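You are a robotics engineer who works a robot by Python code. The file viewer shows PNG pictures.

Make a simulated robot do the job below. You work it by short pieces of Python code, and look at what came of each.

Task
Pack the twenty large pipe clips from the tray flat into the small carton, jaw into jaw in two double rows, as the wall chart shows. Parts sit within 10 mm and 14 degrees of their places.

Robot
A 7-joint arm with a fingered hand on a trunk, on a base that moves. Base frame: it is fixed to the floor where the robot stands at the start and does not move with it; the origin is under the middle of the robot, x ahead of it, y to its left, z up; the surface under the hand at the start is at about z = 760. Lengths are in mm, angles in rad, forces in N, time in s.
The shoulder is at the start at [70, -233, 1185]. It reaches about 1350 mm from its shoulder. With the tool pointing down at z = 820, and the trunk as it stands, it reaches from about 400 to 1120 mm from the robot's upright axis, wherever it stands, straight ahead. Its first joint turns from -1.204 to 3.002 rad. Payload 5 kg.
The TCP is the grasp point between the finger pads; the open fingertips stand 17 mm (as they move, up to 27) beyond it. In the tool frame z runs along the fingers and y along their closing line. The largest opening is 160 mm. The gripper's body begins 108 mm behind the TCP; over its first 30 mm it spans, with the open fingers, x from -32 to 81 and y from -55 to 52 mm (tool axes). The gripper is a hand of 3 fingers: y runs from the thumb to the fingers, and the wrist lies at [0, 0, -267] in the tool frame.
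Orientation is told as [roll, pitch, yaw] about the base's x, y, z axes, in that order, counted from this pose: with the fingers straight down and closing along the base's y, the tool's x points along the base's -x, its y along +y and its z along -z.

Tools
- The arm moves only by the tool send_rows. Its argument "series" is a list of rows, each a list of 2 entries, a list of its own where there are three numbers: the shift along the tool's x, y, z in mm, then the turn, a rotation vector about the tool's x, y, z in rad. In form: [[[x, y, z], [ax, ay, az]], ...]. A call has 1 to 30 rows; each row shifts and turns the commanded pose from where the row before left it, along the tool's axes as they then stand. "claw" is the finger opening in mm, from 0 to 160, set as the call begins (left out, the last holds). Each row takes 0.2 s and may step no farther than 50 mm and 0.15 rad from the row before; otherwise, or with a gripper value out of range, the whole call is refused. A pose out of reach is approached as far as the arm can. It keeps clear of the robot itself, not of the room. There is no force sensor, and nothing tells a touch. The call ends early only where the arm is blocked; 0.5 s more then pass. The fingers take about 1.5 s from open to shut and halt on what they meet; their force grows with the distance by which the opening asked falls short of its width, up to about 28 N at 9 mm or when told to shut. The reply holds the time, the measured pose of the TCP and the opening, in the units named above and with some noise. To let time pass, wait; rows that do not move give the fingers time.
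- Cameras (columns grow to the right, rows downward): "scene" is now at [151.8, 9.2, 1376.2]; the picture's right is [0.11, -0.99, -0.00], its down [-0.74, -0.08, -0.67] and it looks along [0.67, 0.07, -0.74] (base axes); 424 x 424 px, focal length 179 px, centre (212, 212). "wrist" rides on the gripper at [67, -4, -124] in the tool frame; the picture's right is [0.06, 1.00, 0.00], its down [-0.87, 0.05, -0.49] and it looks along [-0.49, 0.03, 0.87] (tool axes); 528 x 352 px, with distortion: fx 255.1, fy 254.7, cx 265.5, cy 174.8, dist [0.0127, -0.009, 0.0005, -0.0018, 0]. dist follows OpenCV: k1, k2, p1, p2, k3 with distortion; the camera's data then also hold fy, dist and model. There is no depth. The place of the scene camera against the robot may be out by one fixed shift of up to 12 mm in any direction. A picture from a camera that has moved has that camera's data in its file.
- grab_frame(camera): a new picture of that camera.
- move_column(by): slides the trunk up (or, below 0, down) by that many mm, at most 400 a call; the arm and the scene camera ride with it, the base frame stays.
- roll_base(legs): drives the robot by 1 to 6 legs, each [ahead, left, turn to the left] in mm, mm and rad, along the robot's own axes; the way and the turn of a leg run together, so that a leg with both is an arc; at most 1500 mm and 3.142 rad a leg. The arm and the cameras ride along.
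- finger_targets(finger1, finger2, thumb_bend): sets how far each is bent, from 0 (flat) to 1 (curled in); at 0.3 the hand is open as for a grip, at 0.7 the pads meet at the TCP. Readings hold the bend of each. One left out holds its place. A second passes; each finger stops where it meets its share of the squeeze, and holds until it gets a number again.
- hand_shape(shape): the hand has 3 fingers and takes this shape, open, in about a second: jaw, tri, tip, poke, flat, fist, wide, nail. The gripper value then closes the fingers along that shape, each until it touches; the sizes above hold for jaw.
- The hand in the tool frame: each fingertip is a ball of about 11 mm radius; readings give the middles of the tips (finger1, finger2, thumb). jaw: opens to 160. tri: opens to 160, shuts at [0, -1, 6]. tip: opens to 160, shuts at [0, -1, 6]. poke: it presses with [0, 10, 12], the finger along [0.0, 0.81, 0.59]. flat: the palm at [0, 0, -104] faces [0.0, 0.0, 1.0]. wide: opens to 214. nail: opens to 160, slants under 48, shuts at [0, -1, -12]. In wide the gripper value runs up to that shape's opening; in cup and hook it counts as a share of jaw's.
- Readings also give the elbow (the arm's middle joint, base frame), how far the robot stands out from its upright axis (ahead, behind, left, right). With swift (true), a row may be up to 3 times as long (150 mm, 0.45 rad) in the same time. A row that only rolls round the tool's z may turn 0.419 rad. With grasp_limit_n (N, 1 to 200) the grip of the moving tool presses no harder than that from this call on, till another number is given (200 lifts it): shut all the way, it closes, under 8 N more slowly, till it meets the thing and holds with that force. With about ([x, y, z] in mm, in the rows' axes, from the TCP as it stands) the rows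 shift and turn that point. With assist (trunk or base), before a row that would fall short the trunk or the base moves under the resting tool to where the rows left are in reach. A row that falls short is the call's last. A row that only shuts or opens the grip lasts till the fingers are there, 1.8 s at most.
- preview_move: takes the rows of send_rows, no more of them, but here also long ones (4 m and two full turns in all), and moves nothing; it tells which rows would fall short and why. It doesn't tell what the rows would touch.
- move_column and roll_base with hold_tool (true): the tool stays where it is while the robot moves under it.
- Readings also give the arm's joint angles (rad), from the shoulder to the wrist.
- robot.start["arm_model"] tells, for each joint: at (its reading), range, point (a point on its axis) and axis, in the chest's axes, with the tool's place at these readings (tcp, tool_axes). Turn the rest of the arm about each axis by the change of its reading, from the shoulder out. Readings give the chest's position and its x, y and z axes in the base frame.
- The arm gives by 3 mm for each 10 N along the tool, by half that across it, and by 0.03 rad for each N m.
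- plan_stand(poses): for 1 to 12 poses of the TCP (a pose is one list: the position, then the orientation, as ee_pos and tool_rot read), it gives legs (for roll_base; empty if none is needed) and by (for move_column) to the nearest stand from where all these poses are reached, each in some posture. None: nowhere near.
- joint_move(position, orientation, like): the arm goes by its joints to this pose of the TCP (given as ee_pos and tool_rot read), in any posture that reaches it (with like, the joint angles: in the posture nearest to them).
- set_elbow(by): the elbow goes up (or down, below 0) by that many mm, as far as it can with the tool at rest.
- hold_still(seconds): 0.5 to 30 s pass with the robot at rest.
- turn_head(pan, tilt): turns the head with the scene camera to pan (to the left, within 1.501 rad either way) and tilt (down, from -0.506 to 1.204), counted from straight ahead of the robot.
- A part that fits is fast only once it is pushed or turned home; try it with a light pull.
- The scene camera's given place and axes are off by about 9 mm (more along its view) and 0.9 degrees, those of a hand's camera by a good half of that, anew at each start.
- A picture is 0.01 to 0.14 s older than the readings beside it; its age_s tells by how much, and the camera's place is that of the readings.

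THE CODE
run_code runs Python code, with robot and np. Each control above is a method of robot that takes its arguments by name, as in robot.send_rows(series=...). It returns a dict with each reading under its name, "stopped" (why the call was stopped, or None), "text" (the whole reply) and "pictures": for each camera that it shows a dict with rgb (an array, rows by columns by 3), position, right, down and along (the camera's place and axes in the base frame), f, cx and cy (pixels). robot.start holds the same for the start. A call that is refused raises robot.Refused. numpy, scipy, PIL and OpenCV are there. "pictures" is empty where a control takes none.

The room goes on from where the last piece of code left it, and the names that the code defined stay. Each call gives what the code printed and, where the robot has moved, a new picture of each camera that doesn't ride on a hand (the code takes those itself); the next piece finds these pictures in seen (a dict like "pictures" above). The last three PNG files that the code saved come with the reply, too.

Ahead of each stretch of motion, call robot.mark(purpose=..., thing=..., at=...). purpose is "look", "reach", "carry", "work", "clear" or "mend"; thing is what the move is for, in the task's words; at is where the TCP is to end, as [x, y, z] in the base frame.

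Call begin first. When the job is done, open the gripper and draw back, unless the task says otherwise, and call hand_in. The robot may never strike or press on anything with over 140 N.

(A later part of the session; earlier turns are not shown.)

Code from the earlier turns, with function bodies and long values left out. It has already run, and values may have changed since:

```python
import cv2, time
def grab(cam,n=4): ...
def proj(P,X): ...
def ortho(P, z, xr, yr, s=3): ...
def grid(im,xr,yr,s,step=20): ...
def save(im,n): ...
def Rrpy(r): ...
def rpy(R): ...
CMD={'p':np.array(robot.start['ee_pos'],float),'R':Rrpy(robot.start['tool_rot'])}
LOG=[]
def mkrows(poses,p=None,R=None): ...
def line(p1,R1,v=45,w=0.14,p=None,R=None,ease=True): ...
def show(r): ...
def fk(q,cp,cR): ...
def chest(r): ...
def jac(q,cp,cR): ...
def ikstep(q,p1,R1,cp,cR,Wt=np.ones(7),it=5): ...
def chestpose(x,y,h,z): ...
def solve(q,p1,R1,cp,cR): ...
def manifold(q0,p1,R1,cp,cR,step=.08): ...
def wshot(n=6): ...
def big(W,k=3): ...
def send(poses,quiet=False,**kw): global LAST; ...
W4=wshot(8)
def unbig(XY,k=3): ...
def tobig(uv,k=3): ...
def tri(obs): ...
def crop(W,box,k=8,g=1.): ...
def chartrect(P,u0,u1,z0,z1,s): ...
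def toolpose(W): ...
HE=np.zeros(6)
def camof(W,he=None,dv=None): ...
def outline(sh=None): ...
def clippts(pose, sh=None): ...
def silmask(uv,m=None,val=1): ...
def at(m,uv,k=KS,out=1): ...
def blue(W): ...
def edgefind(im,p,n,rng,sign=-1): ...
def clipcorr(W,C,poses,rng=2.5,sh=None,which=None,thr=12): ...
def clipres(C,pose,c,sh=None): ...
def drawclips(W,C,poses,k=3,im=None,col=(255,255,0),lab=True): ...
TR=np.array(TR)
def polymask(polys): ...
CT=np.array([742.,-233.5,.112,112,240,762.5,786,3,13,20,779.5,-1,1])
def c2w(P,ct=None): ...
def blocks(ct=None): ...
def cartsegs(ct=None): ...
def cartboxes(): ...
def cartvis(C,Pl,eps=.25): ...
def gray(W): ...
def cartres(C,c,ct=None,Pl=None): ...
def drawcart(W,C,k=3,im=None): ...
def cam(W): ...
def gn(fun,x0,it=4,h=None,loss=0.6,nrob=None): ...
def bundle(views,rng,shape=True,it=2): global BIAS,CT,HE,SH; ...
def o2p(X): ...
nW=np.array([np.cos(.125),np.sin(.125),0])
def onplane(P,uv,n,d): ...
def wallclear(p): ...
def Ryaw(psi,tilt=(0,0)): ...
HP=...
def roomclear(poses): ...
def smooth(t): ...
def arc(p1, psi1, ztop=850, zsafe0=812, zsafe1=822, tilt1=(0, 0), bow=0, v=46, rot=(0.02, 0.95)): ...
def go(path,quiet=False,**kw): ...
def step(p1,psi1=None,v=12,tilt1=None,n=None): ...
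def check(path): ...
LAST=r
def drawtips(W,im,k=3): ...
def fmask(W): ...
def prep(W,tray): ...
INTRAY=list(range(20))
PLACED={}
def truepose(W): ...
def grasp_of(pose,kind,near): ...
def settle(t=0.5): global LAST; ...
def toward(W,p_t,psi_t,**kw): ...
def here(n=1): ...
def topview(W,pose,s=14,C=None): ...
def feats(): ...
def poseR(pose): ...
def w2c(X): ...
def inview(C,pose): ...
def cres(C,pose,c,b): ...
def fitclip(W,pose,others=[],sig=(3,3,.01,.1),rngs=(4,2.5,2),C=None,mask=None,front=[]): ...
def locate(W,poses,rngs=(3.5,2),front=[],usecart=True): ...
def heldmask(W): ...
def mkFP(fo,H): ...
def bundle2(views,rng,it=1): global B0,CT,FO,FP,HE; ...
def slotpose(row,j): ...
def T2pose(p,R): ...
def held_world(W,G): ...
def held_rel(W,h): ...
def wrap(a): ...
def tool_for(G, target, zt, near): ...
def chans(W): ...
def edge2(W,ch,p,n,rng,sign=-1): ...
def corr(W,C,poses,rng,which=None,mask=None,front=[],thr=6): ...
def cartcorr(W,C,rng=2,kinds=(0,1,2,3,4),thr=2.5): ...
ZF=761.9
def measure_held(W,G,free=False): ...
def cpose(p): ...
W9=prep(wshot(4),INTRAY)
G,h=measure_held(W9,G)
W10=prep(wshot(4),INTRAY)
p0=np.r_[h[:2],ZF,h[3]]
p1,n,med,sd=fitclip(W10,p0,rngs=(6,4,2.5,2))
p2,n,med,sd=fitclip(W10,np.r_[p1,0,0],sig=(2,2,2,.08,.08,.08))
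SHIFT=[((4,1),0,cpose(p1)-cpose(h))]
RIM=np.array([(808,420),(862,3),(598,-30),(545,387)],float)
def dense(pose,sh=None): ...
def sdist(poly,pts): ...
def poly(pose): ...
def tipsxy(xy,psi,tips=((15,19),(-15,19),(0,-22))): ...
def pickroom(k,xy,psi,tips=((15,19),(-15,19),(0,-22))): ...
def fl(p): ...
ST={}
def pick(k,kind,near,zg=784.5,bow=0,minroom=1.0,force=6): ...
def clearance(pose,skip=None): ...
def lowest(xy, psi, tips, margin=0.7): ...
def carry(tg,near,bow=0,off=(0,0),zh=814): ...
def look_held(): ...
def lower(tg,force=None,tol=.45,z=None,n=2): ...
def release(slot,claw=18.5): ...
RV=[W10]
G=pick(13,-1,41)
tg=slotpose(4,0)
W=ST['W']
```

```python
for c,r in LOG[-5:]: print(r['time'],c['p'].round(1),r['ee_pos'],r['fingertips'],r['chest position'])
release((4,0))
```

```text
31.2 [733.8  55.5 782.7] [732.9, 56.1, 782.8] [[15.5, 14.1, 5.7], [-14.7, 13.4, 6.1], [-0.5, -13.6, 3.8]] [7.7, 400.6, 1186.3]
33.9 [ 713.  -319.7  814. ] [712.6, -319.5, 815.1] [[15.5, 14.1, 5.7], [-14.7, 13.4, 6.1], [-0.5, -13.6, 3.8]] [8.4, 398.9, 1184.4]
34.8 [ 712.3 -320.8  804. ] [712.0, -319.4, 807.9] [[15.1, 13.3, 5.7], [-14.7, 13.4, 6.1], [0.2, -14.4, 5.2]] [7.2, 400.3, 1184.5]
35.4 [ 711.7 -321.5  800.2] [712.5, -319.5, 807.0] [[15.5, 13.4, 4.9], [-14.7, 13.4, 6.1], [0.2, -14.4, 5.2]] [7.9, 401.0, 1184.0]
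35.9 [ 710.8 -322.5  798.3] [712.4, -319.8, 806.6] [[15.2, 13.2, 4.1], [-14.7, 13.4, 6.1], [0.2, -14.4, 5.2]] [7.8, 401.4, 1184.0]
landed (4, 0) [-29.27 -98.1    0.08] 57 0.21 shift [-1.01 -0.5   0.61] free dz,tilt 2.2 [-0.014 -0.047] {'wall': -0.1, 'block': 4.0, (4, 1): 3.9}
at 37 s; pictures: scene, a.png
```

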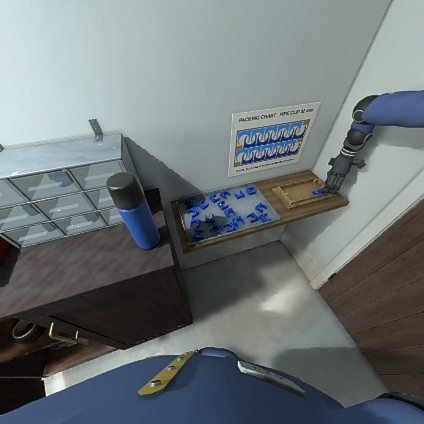

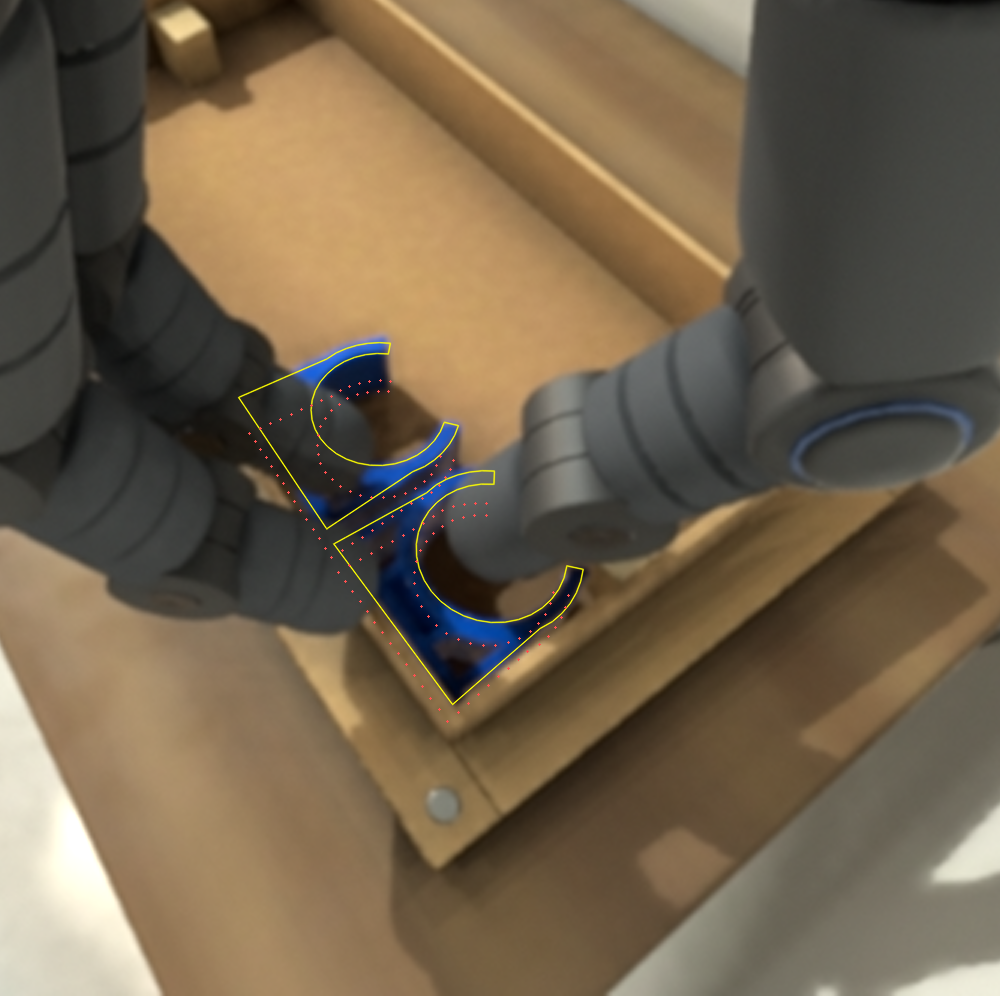

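```python
print(LAST['text']); W=ST['Wr']; p,R=truepose(W); print('true',p.round(1),'cmd',CMD['p'].round(1),np.degrees(CMD['psi']))
for Wx in (W9,W10,ST['W'],W):
    p,R=truepose(Wx); print([w2c(p+R@f).round(1).tolist() for f in Wx['r']['fingertips']])
im=drawtips(W,np.clip(big(W)*1.6,0,255).astype(np.uint8)); im2=drawtips(ST['W'],np.clip(big(ST['W'])*1.6,0,255).astype(np.uint8))
save(cv2.resize(np.hstack([im2[400:820,520:1000],im[400:820,520:1000]]),None,fx=1.7,fy=1.7),'a.png')
S5=grab('scene',8); save(cv2.resize(S5['rgb'][110:220,280:380]*1.3,None,fx=9,fy=9,interpolation=cv2.INTER_CUBIC),'b.png')
```

```text
time: 37.2
ee_pos: [712.0, -320.1, 804.0]
tool_rot: [0.004, -0.002, 1.014]
finger_gap: 16.9
shape: jaw
bend: [0.69, 0.66, 0.67]
fingertips: [[15.4, 14.6, 2.6], [-15.1, 19.1, 6.3], [0.1, -18.9, 4.7]]
joint angles: [1.883, 0.742, -2.22, 1.309, -1.206, 0.328, -0.763]
elbow: [298.4, -301.9, 1296.5]
joints allow a turn about the tool's z of: [3.84, -2.269]
trunk travel left (down, up): [-575.0, 365.0]
robot x, y, heading: [4.0, 406.2, -0.303]
stands out: [967.0, 280.0, 280.0, 694.0]
chest position: [8.2, 400.6, 1183.9]
chest axes: [[0.9549, -0.2968, -0.0042], [0.2968, 0.9549, 0.0043], [0.0027, -0.0054, 1.0]]
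head pan, tilt: [0.108, 0.827]
true [ 712.  -320.3  803. ] cmd [ 710.8 -322.5  798.3] 58.50021996845118
[[-65.0, -69.8, 795.9], [-64.8, -39.9, 797.0], [-35.2, -54.4, 797.6]]
[[-70.6, -69.2, 796.5], [-71.4, -40.3, 796.3], [-30.1, -54.4, 797.3]]
[[-64.6, -90.1, 801.5], [-45.8, -66.8, 799.6], [-33.7, -95.9, 800.3]]
[[-65.9, -90.7, 800.4], [-50.1, -64.2, 796.8], [-30.3, -100.0, 798.2]]
at 37 s; pictures: a.png, b.png
```

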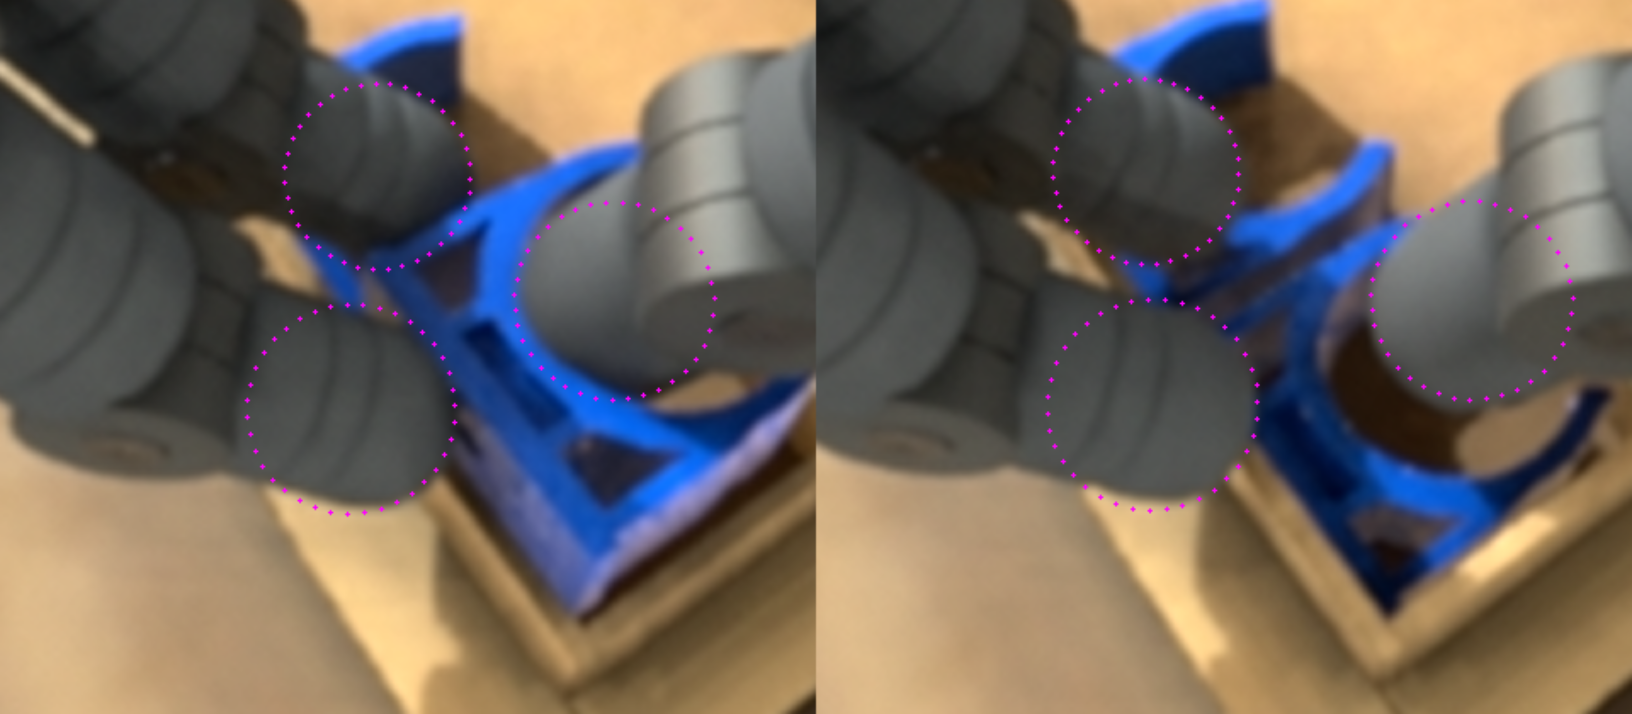

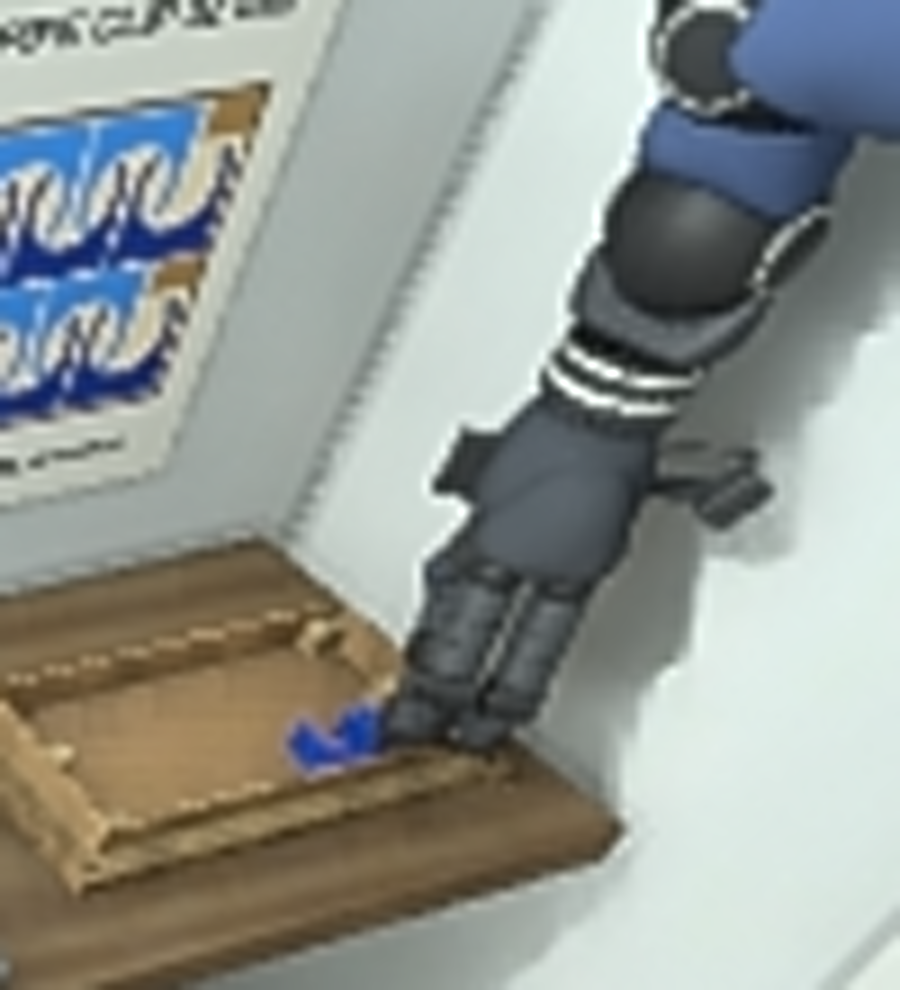

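```python
C=camof(W4,HE); p,R=toolpose(W4)
for nm,q,x in (('f1 mid',(200,505),28),('f1 dist',(495,635),26),('th mid',(1420,480),15),('th dist',(1100,585),12),('f1 mid outer',(88,470),28),('th outer',(1568,430),10)):
    X=onplane(C,unbig(q),R[:,0],R[:,0]@p+x); print(nm,(R.T@(X-p)).round(1))
robot.mark(purpose='clear',thing='pipe clip in the small carton',at=fl(CMD['p']+[0,15,30]))
go(step(CMD['p']+[0,0,14],n=1)+[(CMD['p']+[0,15,32],CMD['R'],CMD['psi'],CMD['tilt'])])
W=prep(wshot(4),INTRAY); print(locate(W,list(PLACED.values())))
for s in PLACED:
    p1,n,med,sd=fitclip(W,PLACED[s],[q for t,q in PLACED.items() if t!=s]); print(s,cpose(p1).round(2),cpose(PLACED[s]).round(2),n,med)
RV.append(W); save(drawclips(W,cam(W),list(PLACED.values()),lab=False),'a.png')
```

```text
f1 mid [ 28.   61.7 -58.6]
f1 dist [ 26.   44.5 -20.4]
th mid [ 15.  -65.5 -56. ]
th dist [ 12.  -44.7 -20.5]
f1 mid outer [ 28.   69.  -64.3]
th outer [ 10.  -79.9 -59.4]
{'stopped': None, 'time': 38.3, 'ee_pos': [711.2, -305.0, 831.4], 'tool_rot': [0.002, -0.003, 1.019], 'finger_gap': 17.6, 'bend': [0.65, 0.66, 0.66], 'fingertips': [[14.1, 18.8, 6.6], [-14.9, 19.9, 6.7], [-0.2, -21.0, 5.7]], 'joint angles': [1.918, 0.749, -2.203, 1.351, -1.241, 0.326, -0.744]}
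   err [0.4 2.5 1.1] [ 0.004  0.    -0.002] elbow clear 94 chest z 1183.7
(274, 0.27)
(4, 1) [-27.76 -54.02  -2.18] [-27.72 -54.02  -2.47] 54 0.17
(4, 0) [-28.61 -97.9    0.01] [-29.27 -98.1    0.08] 69 0.16
at 38 s; pictures: scene, a.png
```

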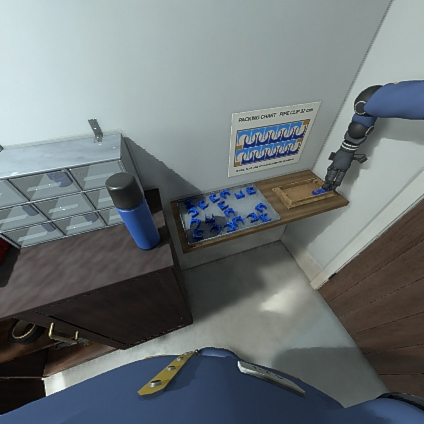

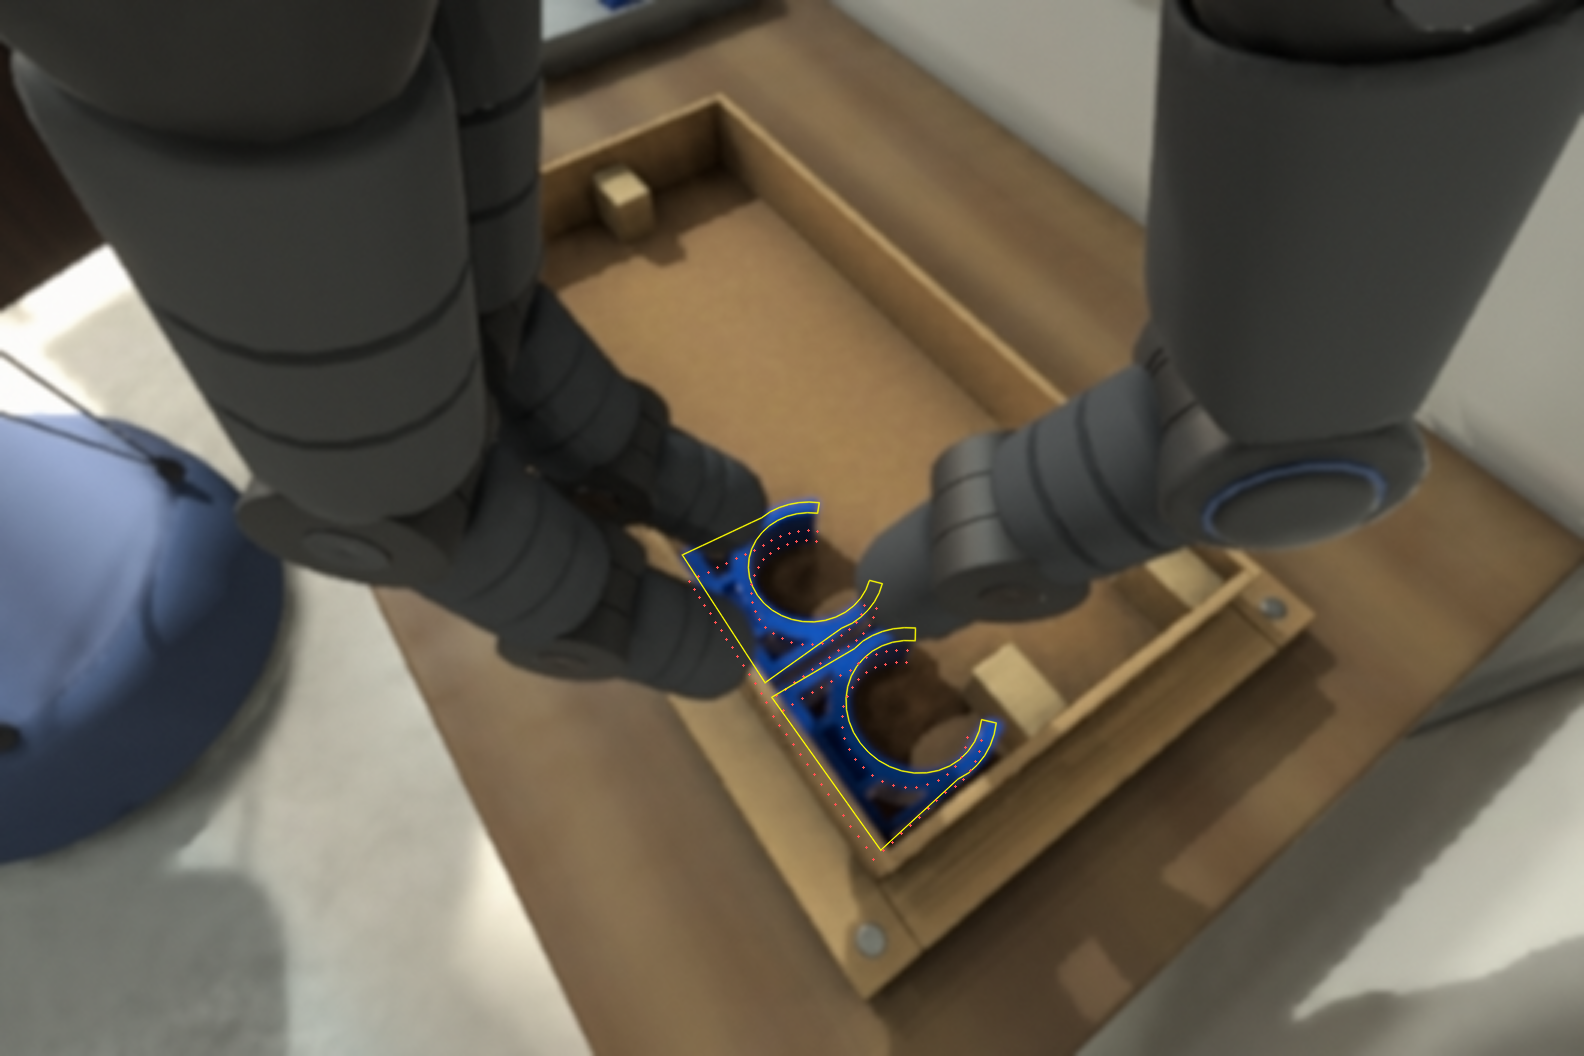

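```python
for s in list(PLACED): PLACED[s]=fitclip(W,PLACED[s],[q for t,q in PLACED.items() if t!=s])[0]
HP=np.vstack([HP,[(x,y,-60) for x,y in((-28,77),(28,77),(-14,-82),(14,-82))]])
NPOLY=[[(0,0),(510,0),(465,240),(570,335),(625,355),(620,510),(585,530),(580,670),(445,665),(320,575),(150,560),(80,490),(0,240)],
       [(1180,0),(1225,345),(1110,420),(1020,440),(1020,610),(1100,632),(1190,605),(1290,550),(1450,540),(1580,470),(1584,0)]]
def ncaps(W,m,ts,which=(0,1,2),rr=12.0):
    C=camof(W,HE); p,R=toolpose(W)
    for i in which:
        f=W['r']['fingertips'][i]; sg=1 if i<2 else -1
        for t in ts:
            c=p+R@(np.array(f)+t*np.array([0,sg*24,-8])); dep=(c-C['position'])@C['along']; q=proj(C,c)
            cv2.circle(m,(int(round(q[0])),int(round(q[1]))),int(round(rr*255/dep)),1,-1)
    return m
def fmask(W): return ncaps(W,polymask(NPOLY),np.linspace(0,1.3,8))
def heldmask(W): return ncaps(W,polymask(NPOLY),np.linspace(0,1.3,8),rr=10.8)
k=18; xy,psi=grasp_of(TR[k],0,np.radians(103)); print(pickroom(k,xy,psi))
path=arc(np.r_[xy,795],psi,ztop=845,zsafe0=830,zsafe1=815); assert check(path)
robot.mark(purpose='reach',thing='pipe clip in the tray',at=fl(np.r_[xy,774]))
r=robot.hand_shape(shape='nail'); go(path,claw=19); show(settle())
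W=prep(wshot(4),INTRAY); print(locate(W,[TR[j] for j in INTRAY]),W['dv'].round(1)); p,n,med,sd=fitclip(W,TR[k],[TR[j] for j in INTRAY if j!=k]); print((p-TR[k]).round(2),n,med)
im=drawtips(W,drawclips(W,cam(W),TR[INTRAY],lab=False)); m=cv2.resize(W['fm'][::-1,::-1],None,fx=3,fy=3,interpolation=cv2.INTER_NEAREST); im[m>0]=im[m>0]*.9+[25,0,0]; save(im,'a.png')
```

```text
(26.3, 19, 4.0)
rows 12 every row is in reach clear front/side/cab [ 13.  60. 318.]
{'stopped': None, 'time': 42.1, 'ee_pos': [774.7, 105.2, 795.0], 'tool_rot': [-0.004, 0.002, 1.789], 'finger_gap': 20.9, 'bend': [0.71, 0.71, 0.54], 'fingertips': [[14.9, 20.2, -12.4], [-14.4, 20.1, -12.6], [-0.3, -23.9, -14.5]], 'joint angles': [1.866, 0.335, -2.101, 1.597, -1.133, 0.257, -0.841]}
   err [0.5 3.9 0. ] [-0.001 -0.004 -0.   ] elbow clear 233 chest z 1182.3
{'stopped': None, 'time': 42.6, 'ee_pos': [774.5, 104.9, 794.6], 'tool_rot': [-0.003, 0.001, 1.785], 'finger_gap': 19.8, 'bend': [0.71, 0.71, 0.56], 'fingertips': [[14.9, 20.2, -12.4], [-14.4, 20.1, -12.6], [-0.7, -22.2, -13.5]], 'joint angles': [1.864, 0.337, -2.101, 1.597, -1.131, 0.257, -0.841]}
(966, 0.21) [-0.8 -2.3  1.2 -0.3 -0.1  1.3]
[-0.15  0.01 -0.    0.  ] 85 0.19
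at 43 s; pictures: scene, a.png
```

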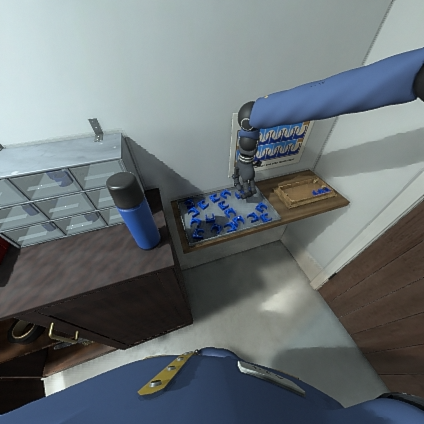

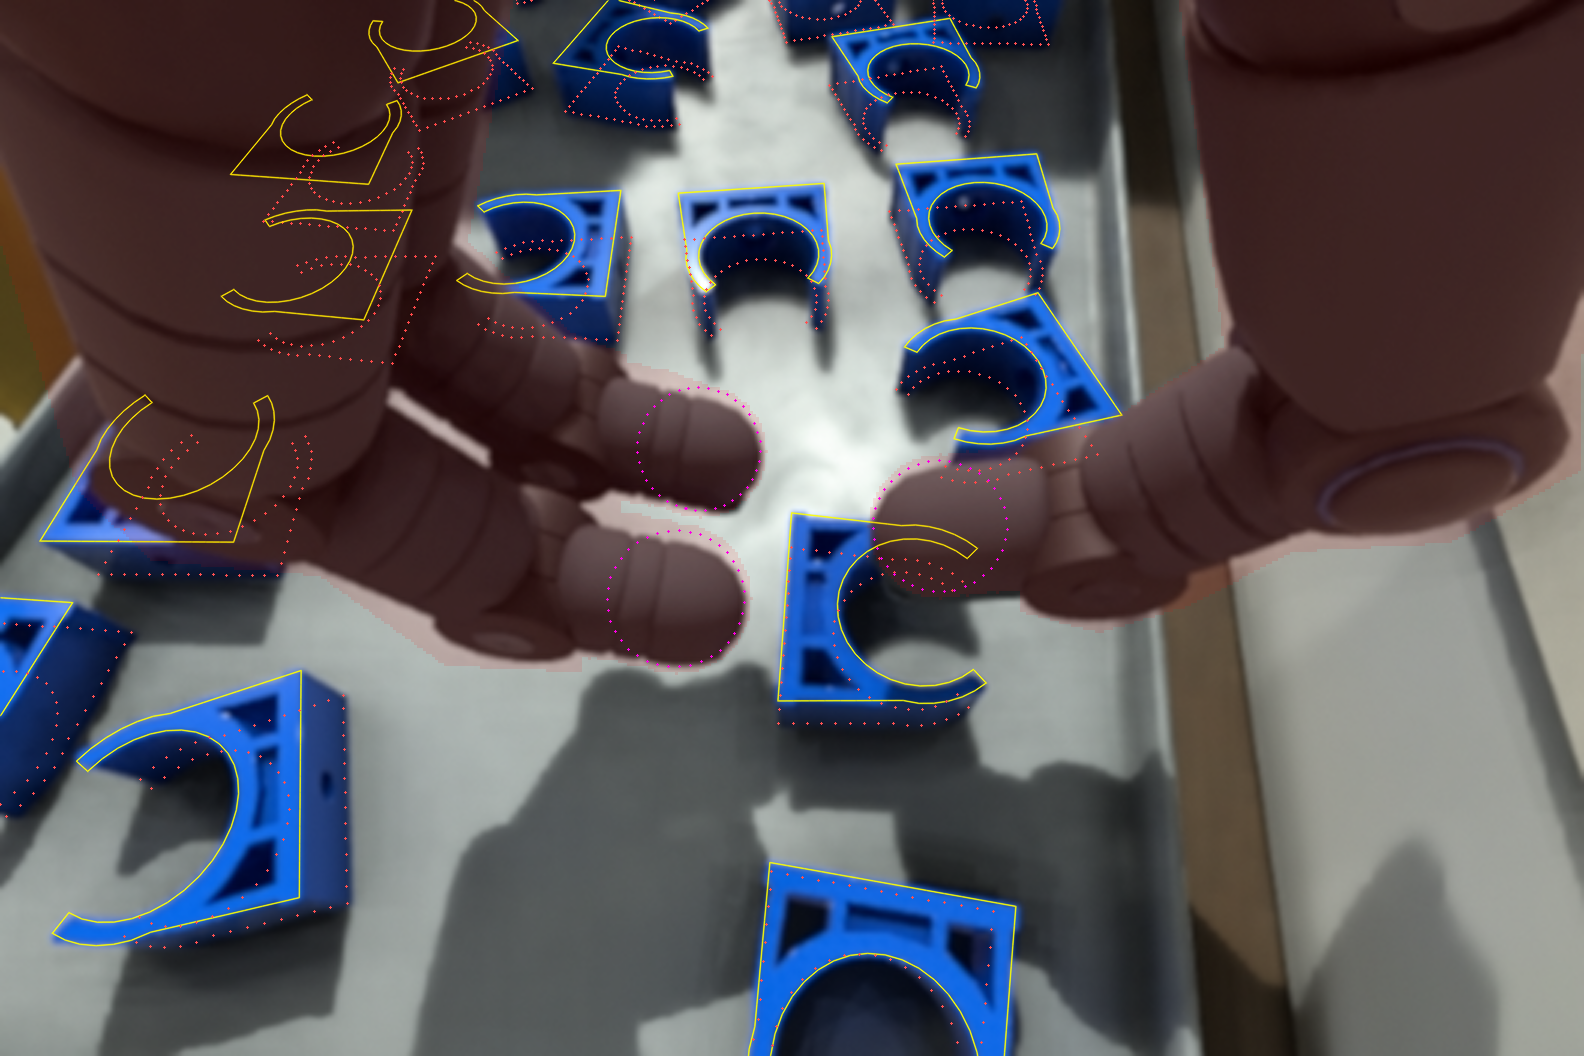

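```python
TR[k]=p; xy,psi=grasp_of(p,0,psi); ZN=774.6
go(toward(W,np.r_[xy,ZN],psi,n=3))
W=prep(wshot(3),INTRAY); print(locate(W,[TR[j] for j in INTRAY]),'off',(truepose(W)[0]-np.r_[xy,ZN]).round(2)); Wd=W
G=held_rel(W,p); print(G[0])
r=go(here(),claw=0,grasp_limit_n=5)
W2=prep(wshot(3),INTRAY); print(locate(W2,[TR[j] for j in INTRAY if j!=k],front=[p]),'off',(truepose(W2)[0]-np.r_[xy,ZN]).round(2)); G,h=measure_held(W2,G); print((h-np.r_[p,0,0]).round(3))
ims=[drawtips(w,drawclips(w,cam(w),[q],lab=False,im=np.clip(big(w)*1.3,0,255).astype(np.uint8)))[380:760,600:1100] for w,q in((Wd,p),(W2,h))]
save(cv2.resize(np.hstack(ims),None,fx=1.6,fy=1.6),'a.png')
```

```text
{'stopped': None, 'time': 43.6, 'ee_pos': [774.0, 102.1, 775.1], 'tool_rot': [-0.003, -0.001, 1.791], 'finger_gap': 19.6, 'bend': [0.71, 0.71, 0.56], 'fingertips': [[14.9, 20.2, -12.4], [-14.4, 20.1, -12.6], [-0.7, -22.2, -13.5]], 'joint angles': [1.838, 0.333, -2.108, 1.585, -1.117, 0.241, -0.855]}
   err [-0.5  2.   1.3] [ 0.002 -0.003 -0.002] elbow clear 231 chest z 1182.2
(766, 0.23) off [0.16 0.06 0.49]
[  0.09590344 -22.40361865  11.628074  ]
{'stopped': None, 'time': 45.0, 'ee_pos': [775.1, 101.7, 775.2], 'tool_rot': [-0.003, -0.001, 1.791], 'finger_gap': 5.2, 'bend': [0.74, 0.74, 0.6], 'fingertips': [[15.1, 12.3, -11.7], [-14.8, 11.8, -12.7], [-0.2, -15.2, -13.6]], 'joint angles': [1.84, 0.335, -2.108, 1.585, -1.119, 0.241, -0.855]}
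   err [0.6 1.6 1.4] [ 0.002 -0.003 -0.002] elbow clear 234 chest z 1182.3
(681, 0.23) off [0.3  0.11 1.72]
held [  0.43 -23.34  11.69] n 50 0.35 | free dz,tilt [-0.376 -0.    -0.012] 0.29
[ 1.131 -0.078  1.173  0.001 -0.006 -0.006]
at 45 s; pictures: scene, a.png
```

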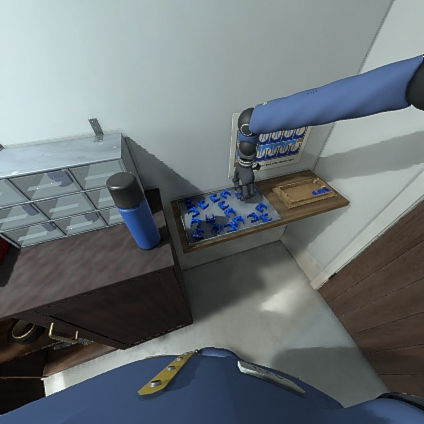

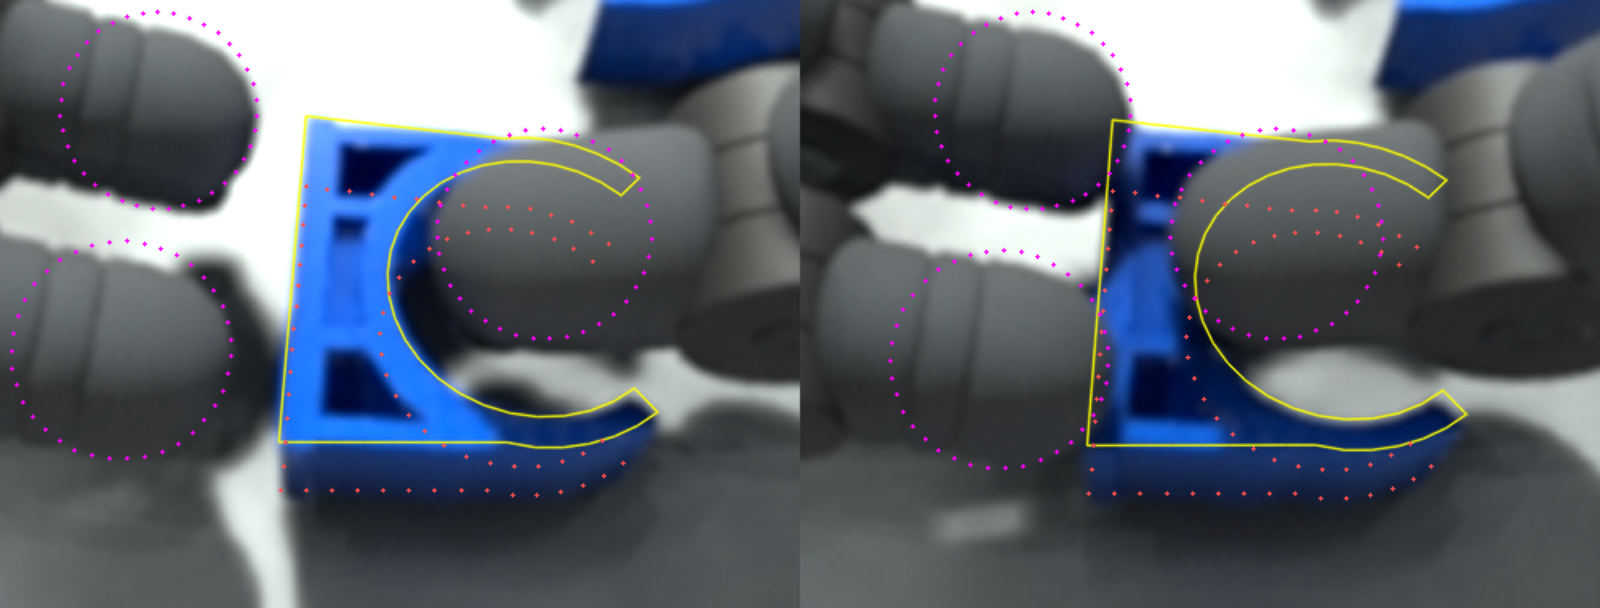

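```python
robot.mark(purpose='carry',thing='pipe clip to the small carton',at=fl(np.r_[slotpose(4,2)[:2]-nW[:2]*23,789]))
go(step(CMD['p']+[0,0,22],n=3))
W3_=prep(wshot(3),INTRAY); print(locate(W3_,[TR[j] for j in INTRAY if j!=k],front=[held_world(W3_,G)]),'true',truepose(W3_)[0].round(2)); G,h=measure_held(W3_,G); print((h-np.r_[p,0,0]).round(3))
ims=[drawtips(w,drawclips(w,cam(w),[q],lab=False,im=np.clip(big(w)*1.3,0,255).astype(np.uint8)))[380:760,600:1100] for w,q in((W2,held_world(W2,G)),(W3_,h))]
save(cv2.resize(np.hstack(ims),None,fx=1.6,fy=1.6),'a.png')
```

```text
{'stopped': None, 'time': 46.0, 'ee_pos': [772.9, 102.1, 798.3], 'tool_rot': [-0.003, -0.001, 1.791], 'finger_gap': 5.1, 'bend': [0.74, 0.74, 0.6], 'fingertips': [[15.1, 12.3, -11.7], [-14.8, 11.8, -12.7], [-0.2, -15.2, -13.6]], 'joint angles': [1.862, 0.34, -2.096, 1.595, -1.138, 0.258, -0.853]}
   err [-1.6  2.   2.5] [ 0.002 -0.003 -0.002] elbow clear 231 chest z 1182.2
(854, 0.2) true [773.68 101.11 797.47]
held [  0.95 -23.38  11.61] n 47 0.29 | free dz,tilt [ 1.172 -0.016 -0.   ] 0.22
[ 0.648 -0.92  22.4   -0.001 -0.021 -0.004]
at 46 s; pictures: scene, a.png
```

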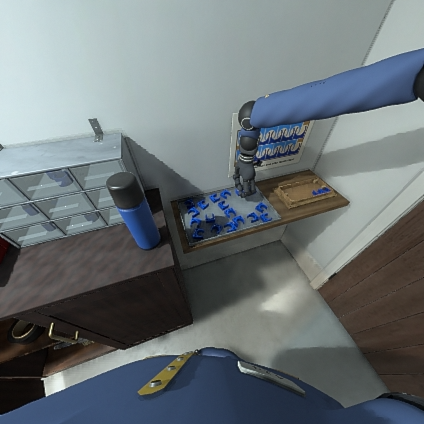

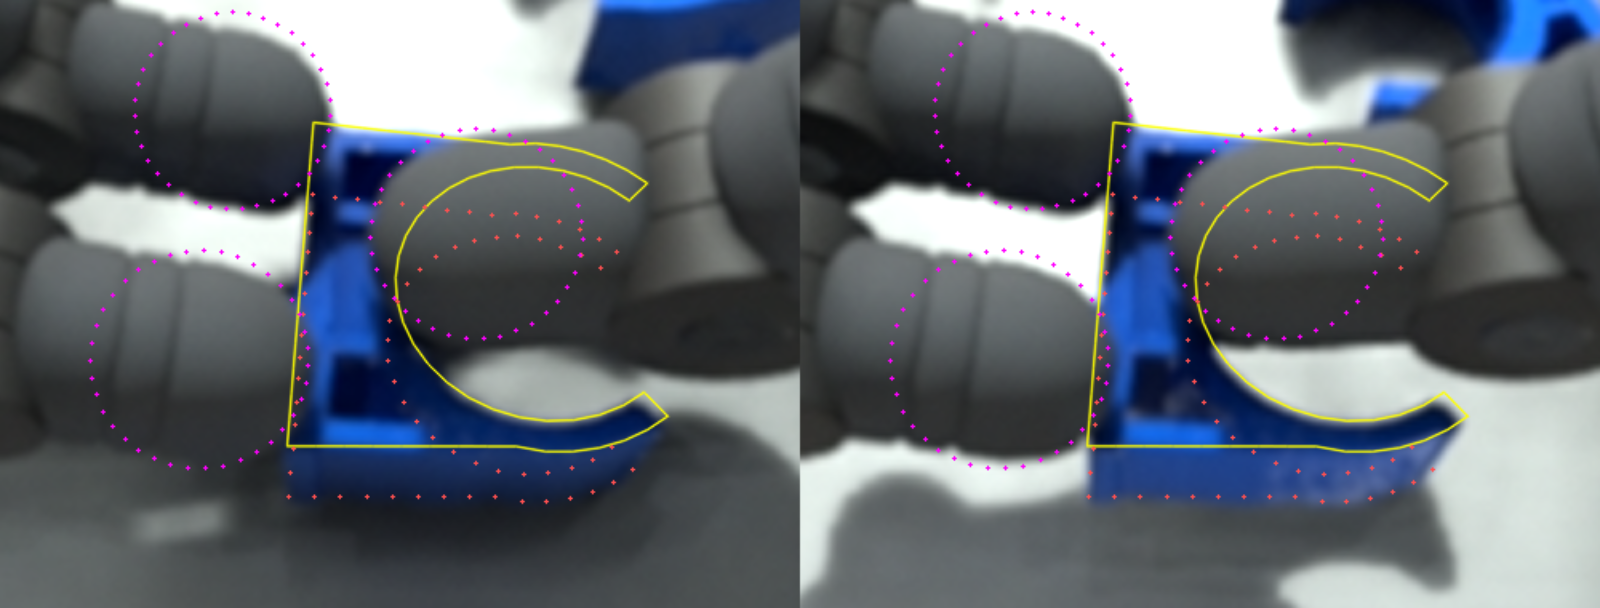

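```python
def measure_held(W,G):
    h0=held_world(W,G); h,n,med,sd=fitclip(W,h0,sig=(1.0,1.0,.2,.06,.008,.008),mask=heldmask(W))
    h2,_,med2,_=fitclip(W,h,sig=(2,2,2,.08,.08,.08),mask=heldmask(W),rngs=(2.5,2))
    G1=held_rel(W,h); print('held',G1[0].round(2),'yaw',np.degrees(np.arctan2(G1[1][0,0],-G1[1][1,0])).round(2),'n',n,med,'| free dz,tilt',(h2-h)[[2,4,5]].round(3),med2)
    return G1,h
NB=0.5
def lowest(xy,psi,tips,margin=.7):
    # the nail edge and the ball's underside are the lowest parts: keep them over what is beneath, shut and opened
    z=ZF+ST['G'][0][2]+.3; R=Ryaw(psi)[:2,:2]
    for t in list(tips)+[(15,20.2,-12.4),(-15,20.2,-12.4),(0,-22.3,-13)]:
        sg=np.sign(t[1])
        for dx in (-8,-4,0,4,8):
            for dy,up in ((-9.5,0),(-6,0),(-3,0),(0,0),(5,1),(10,2.5),(16,4.5),(24,6)):
                c=xy+R@[t[0]+dx,t[1]+sg*dy]; L=w2c(np.r_[c,0])
                for b in cartboxes():
                    if max(b[0]-L[0],L[0]-b[1],b[2]-L[1],L[1]-b[3])<2: z=max(z,b[5]+NB-up+margin)
                if z<ZF+16.2+NB-up+margin and any(np.linalg.norm(q[:2]-c)<37 and sdist(poly(q),[c])[0]<2 for q in PLACED.values()): z=ZF+16.2+NB-up+margin
    return z
def carry(tg,near,bow=0,off=(0,0),zh=803):
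    G=ST['G']; pt,psi=tool_for(G,tg,zh,np.radians(near)); o=c2w([off[0],off[1],0])-c2w([0,0,0])
    path=arc(pt+o,psi,ztop=832,zsafe0=798,zsafe1=812,bow=bow); assert check(path)
    robot.mark(purpose='carry',thing='pipe clip to the small carton',at=fl(np.r_[pt[:2],lowest(pt[:2],psi,LAST['fingertips'])])); go(path,quiet=True)
    return look_held()
def look_held():
    W=prep(wshot(4),INTRAY); q=locate(W,list(PLACED.values()),front=[held_world(W,ST['G'])]); G,h=measure_held(W,ST['G0']); ST.update(G=G,W=W,h=h)
    print(' view',q,W['dv'].round(1),'held at',cpose(h).round(2),'z',h[2].round(1),'tool-cmd',(truepose(W)[0]-CMD['p']).round(1),'gap',LAST['finger_gap'],'elbow',int(wallclear(LAST['elbow'])-90)); return W
def lower(tg,tol=.6,z=None,n=3):
    pt,psi=tool_for(ST['G'],tg,0,CMD['psi']); pt[2]=lowest(pt[:2],psi,LAST['fingertips']) if z is None else z
    go(toward(ST['W'],pt,psi,n=n),quiet=True); look_held(); e=cpose(ST['h'])-cpose(tg); dz=truepose(ST['W'])[0][2]-pt[2]
    if (np.hypot(*e[:2])>tol or abs(e[2])>1) and dz<1.5:
        q,psi=tool_for(ST['G'],tg,truepose(ST['W'])[0][2],CMD['psi']); go(toward(ST['W'],q,psi,n=1),quiet=True); look_held()
    print(' target',cpose(tg).round(2),'tool z',truepose(ST['W'])[0][2].round(1),'of',pt[2].round(1),clearance(ST['h']))
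G0=held_rel(Wd,p); G0=(np.array([0.1,-23.3,12.0]),G0[1]); ST.update(G=G0,G0=G0,k=18,kind=0); INTRAY.remove(18)
ST['G'],h=measure_held(W3_,G0)
tg=slotpose(4,2); print(clearance(tg))
carry(tg,97,off=(1,0)); lower(tg)
W=ST['W']; save(drawclips(W,cam(W),[ST['h']]+list(PLACED.values()),im=drawcart(W,cam(W)),lab=False),'a.png')
```

```text
held [  0.7  -23.31  11.94] yaw 0.15 n 46 0.4 | free dz,tilt [ 1.431 -0.027 -0.004] 0.26
{'wall': 0.6, (4, 1): 0.8}
rows 10 every row is in reach clear front/side/cab [ 20.  98. 338.]
held [  0.84 -23.38  11.99] yaw 0.08 n 60 0.19 | free dz,tilt [ 0.304 -0.012  0.001] 0.19
 view (259, 0.26) [ 0.6 -1.   1.  -0.2 -0.5  0.8] held at [-27.89  -9.75   0.01] z 791.9 tool-cmd [-0.5  1.4  0.8] gap 4.9 elbow 89
held [  0.63 -23.22  12.04] yaw 0.07 n 57 0.28 | free dz,tilt [ 0.389  0.001 -0.048] 0.25
 view (255, 0.31) [ 1.1  0.5  0.5  0.1 -0.4  0.6] held at [-28.8  -10.32   0.01] z 776.0 tool-cmd [-0.6  1.8  0.8] gap 4.7 elbow 93
held [  0.54 -23.1   12.05] yaw -0.27 n 48 0.38 | free dz,tilt [ 0.781 -0.003 -0.07 ] 0.22
 view (262, 0.32) [ 0.4 -0.3  1.1  0.3 -0.4  0.6] held at [-28.45 -11.46   0.35] z 776.3 tool-cmd [-0.3  1.2  1. ] gap 4.3 elbow 90
 target [-28.6 -10.9   0. ] tool z 788.3 of 788.1 {'wall': 0.6, (4, 1): 0.1}
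at 50 s; pictures: scene, a.png
```

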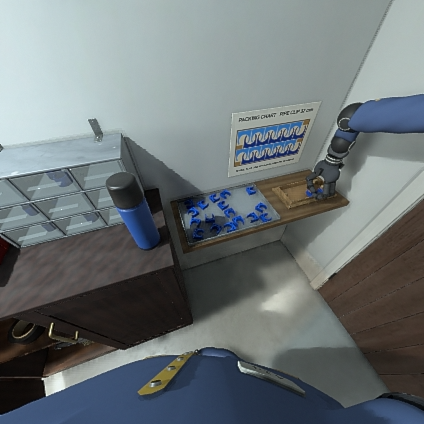

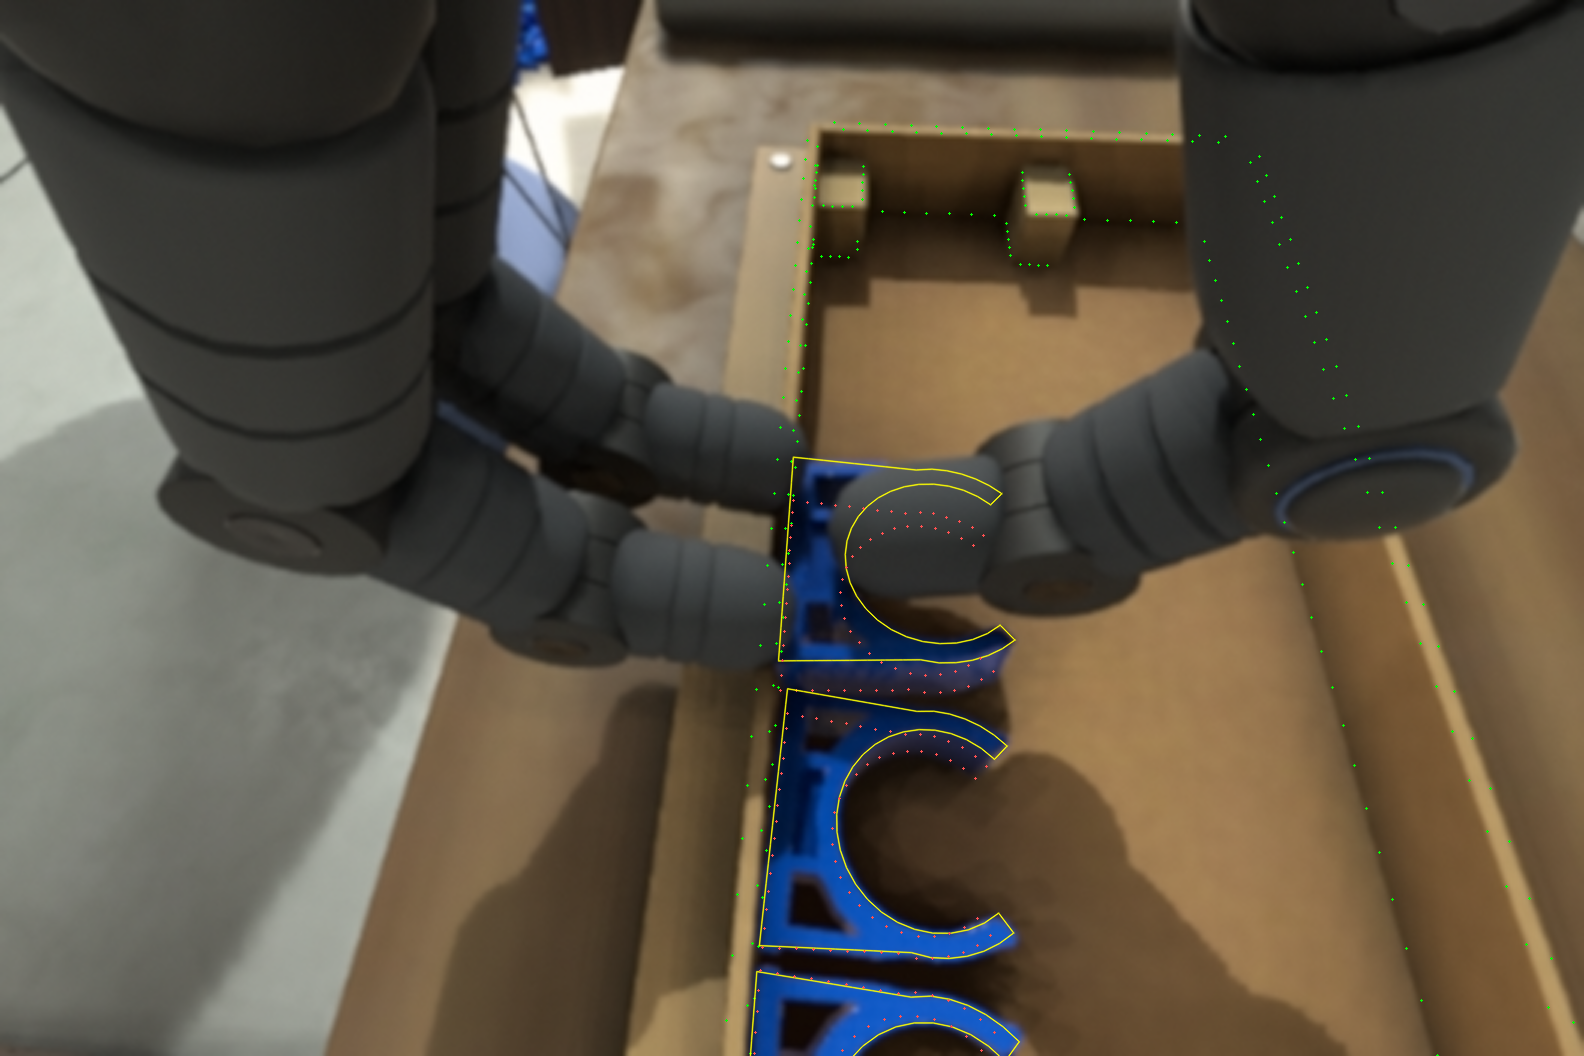

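```python
go(step(CMD['p']+c2w([.3,.8,0])-c2w([0,0,0]),n=1),quiet=True); look_held()
release((4,2),claw=17)
```

```text
held [  0.6  -23.1   12.04] yaw -0.19 n 46 0.34 | free dz,tilt [ 0.783 -0.001 -0.077] 0.23
 view (258, 0.31) [ 0.4 -0.3  1.2  0.1 -0.4  0.6] held at [-28.45 -11.48   0.27] z 776.3 tool-cmd [-0.5  0.4  1.1] gap 4.3 elbow 89
landed (4, 2) [-27.3   -8.77  -0.26] 74 0.17 shift [ 1.15  2.71 -0.53] free dz,tilt 1.9 [-0.005 -0.01 ] {'wall': 1.8, (4, 1): 3.0}
at 52 s; pictures: scene, a.png
```

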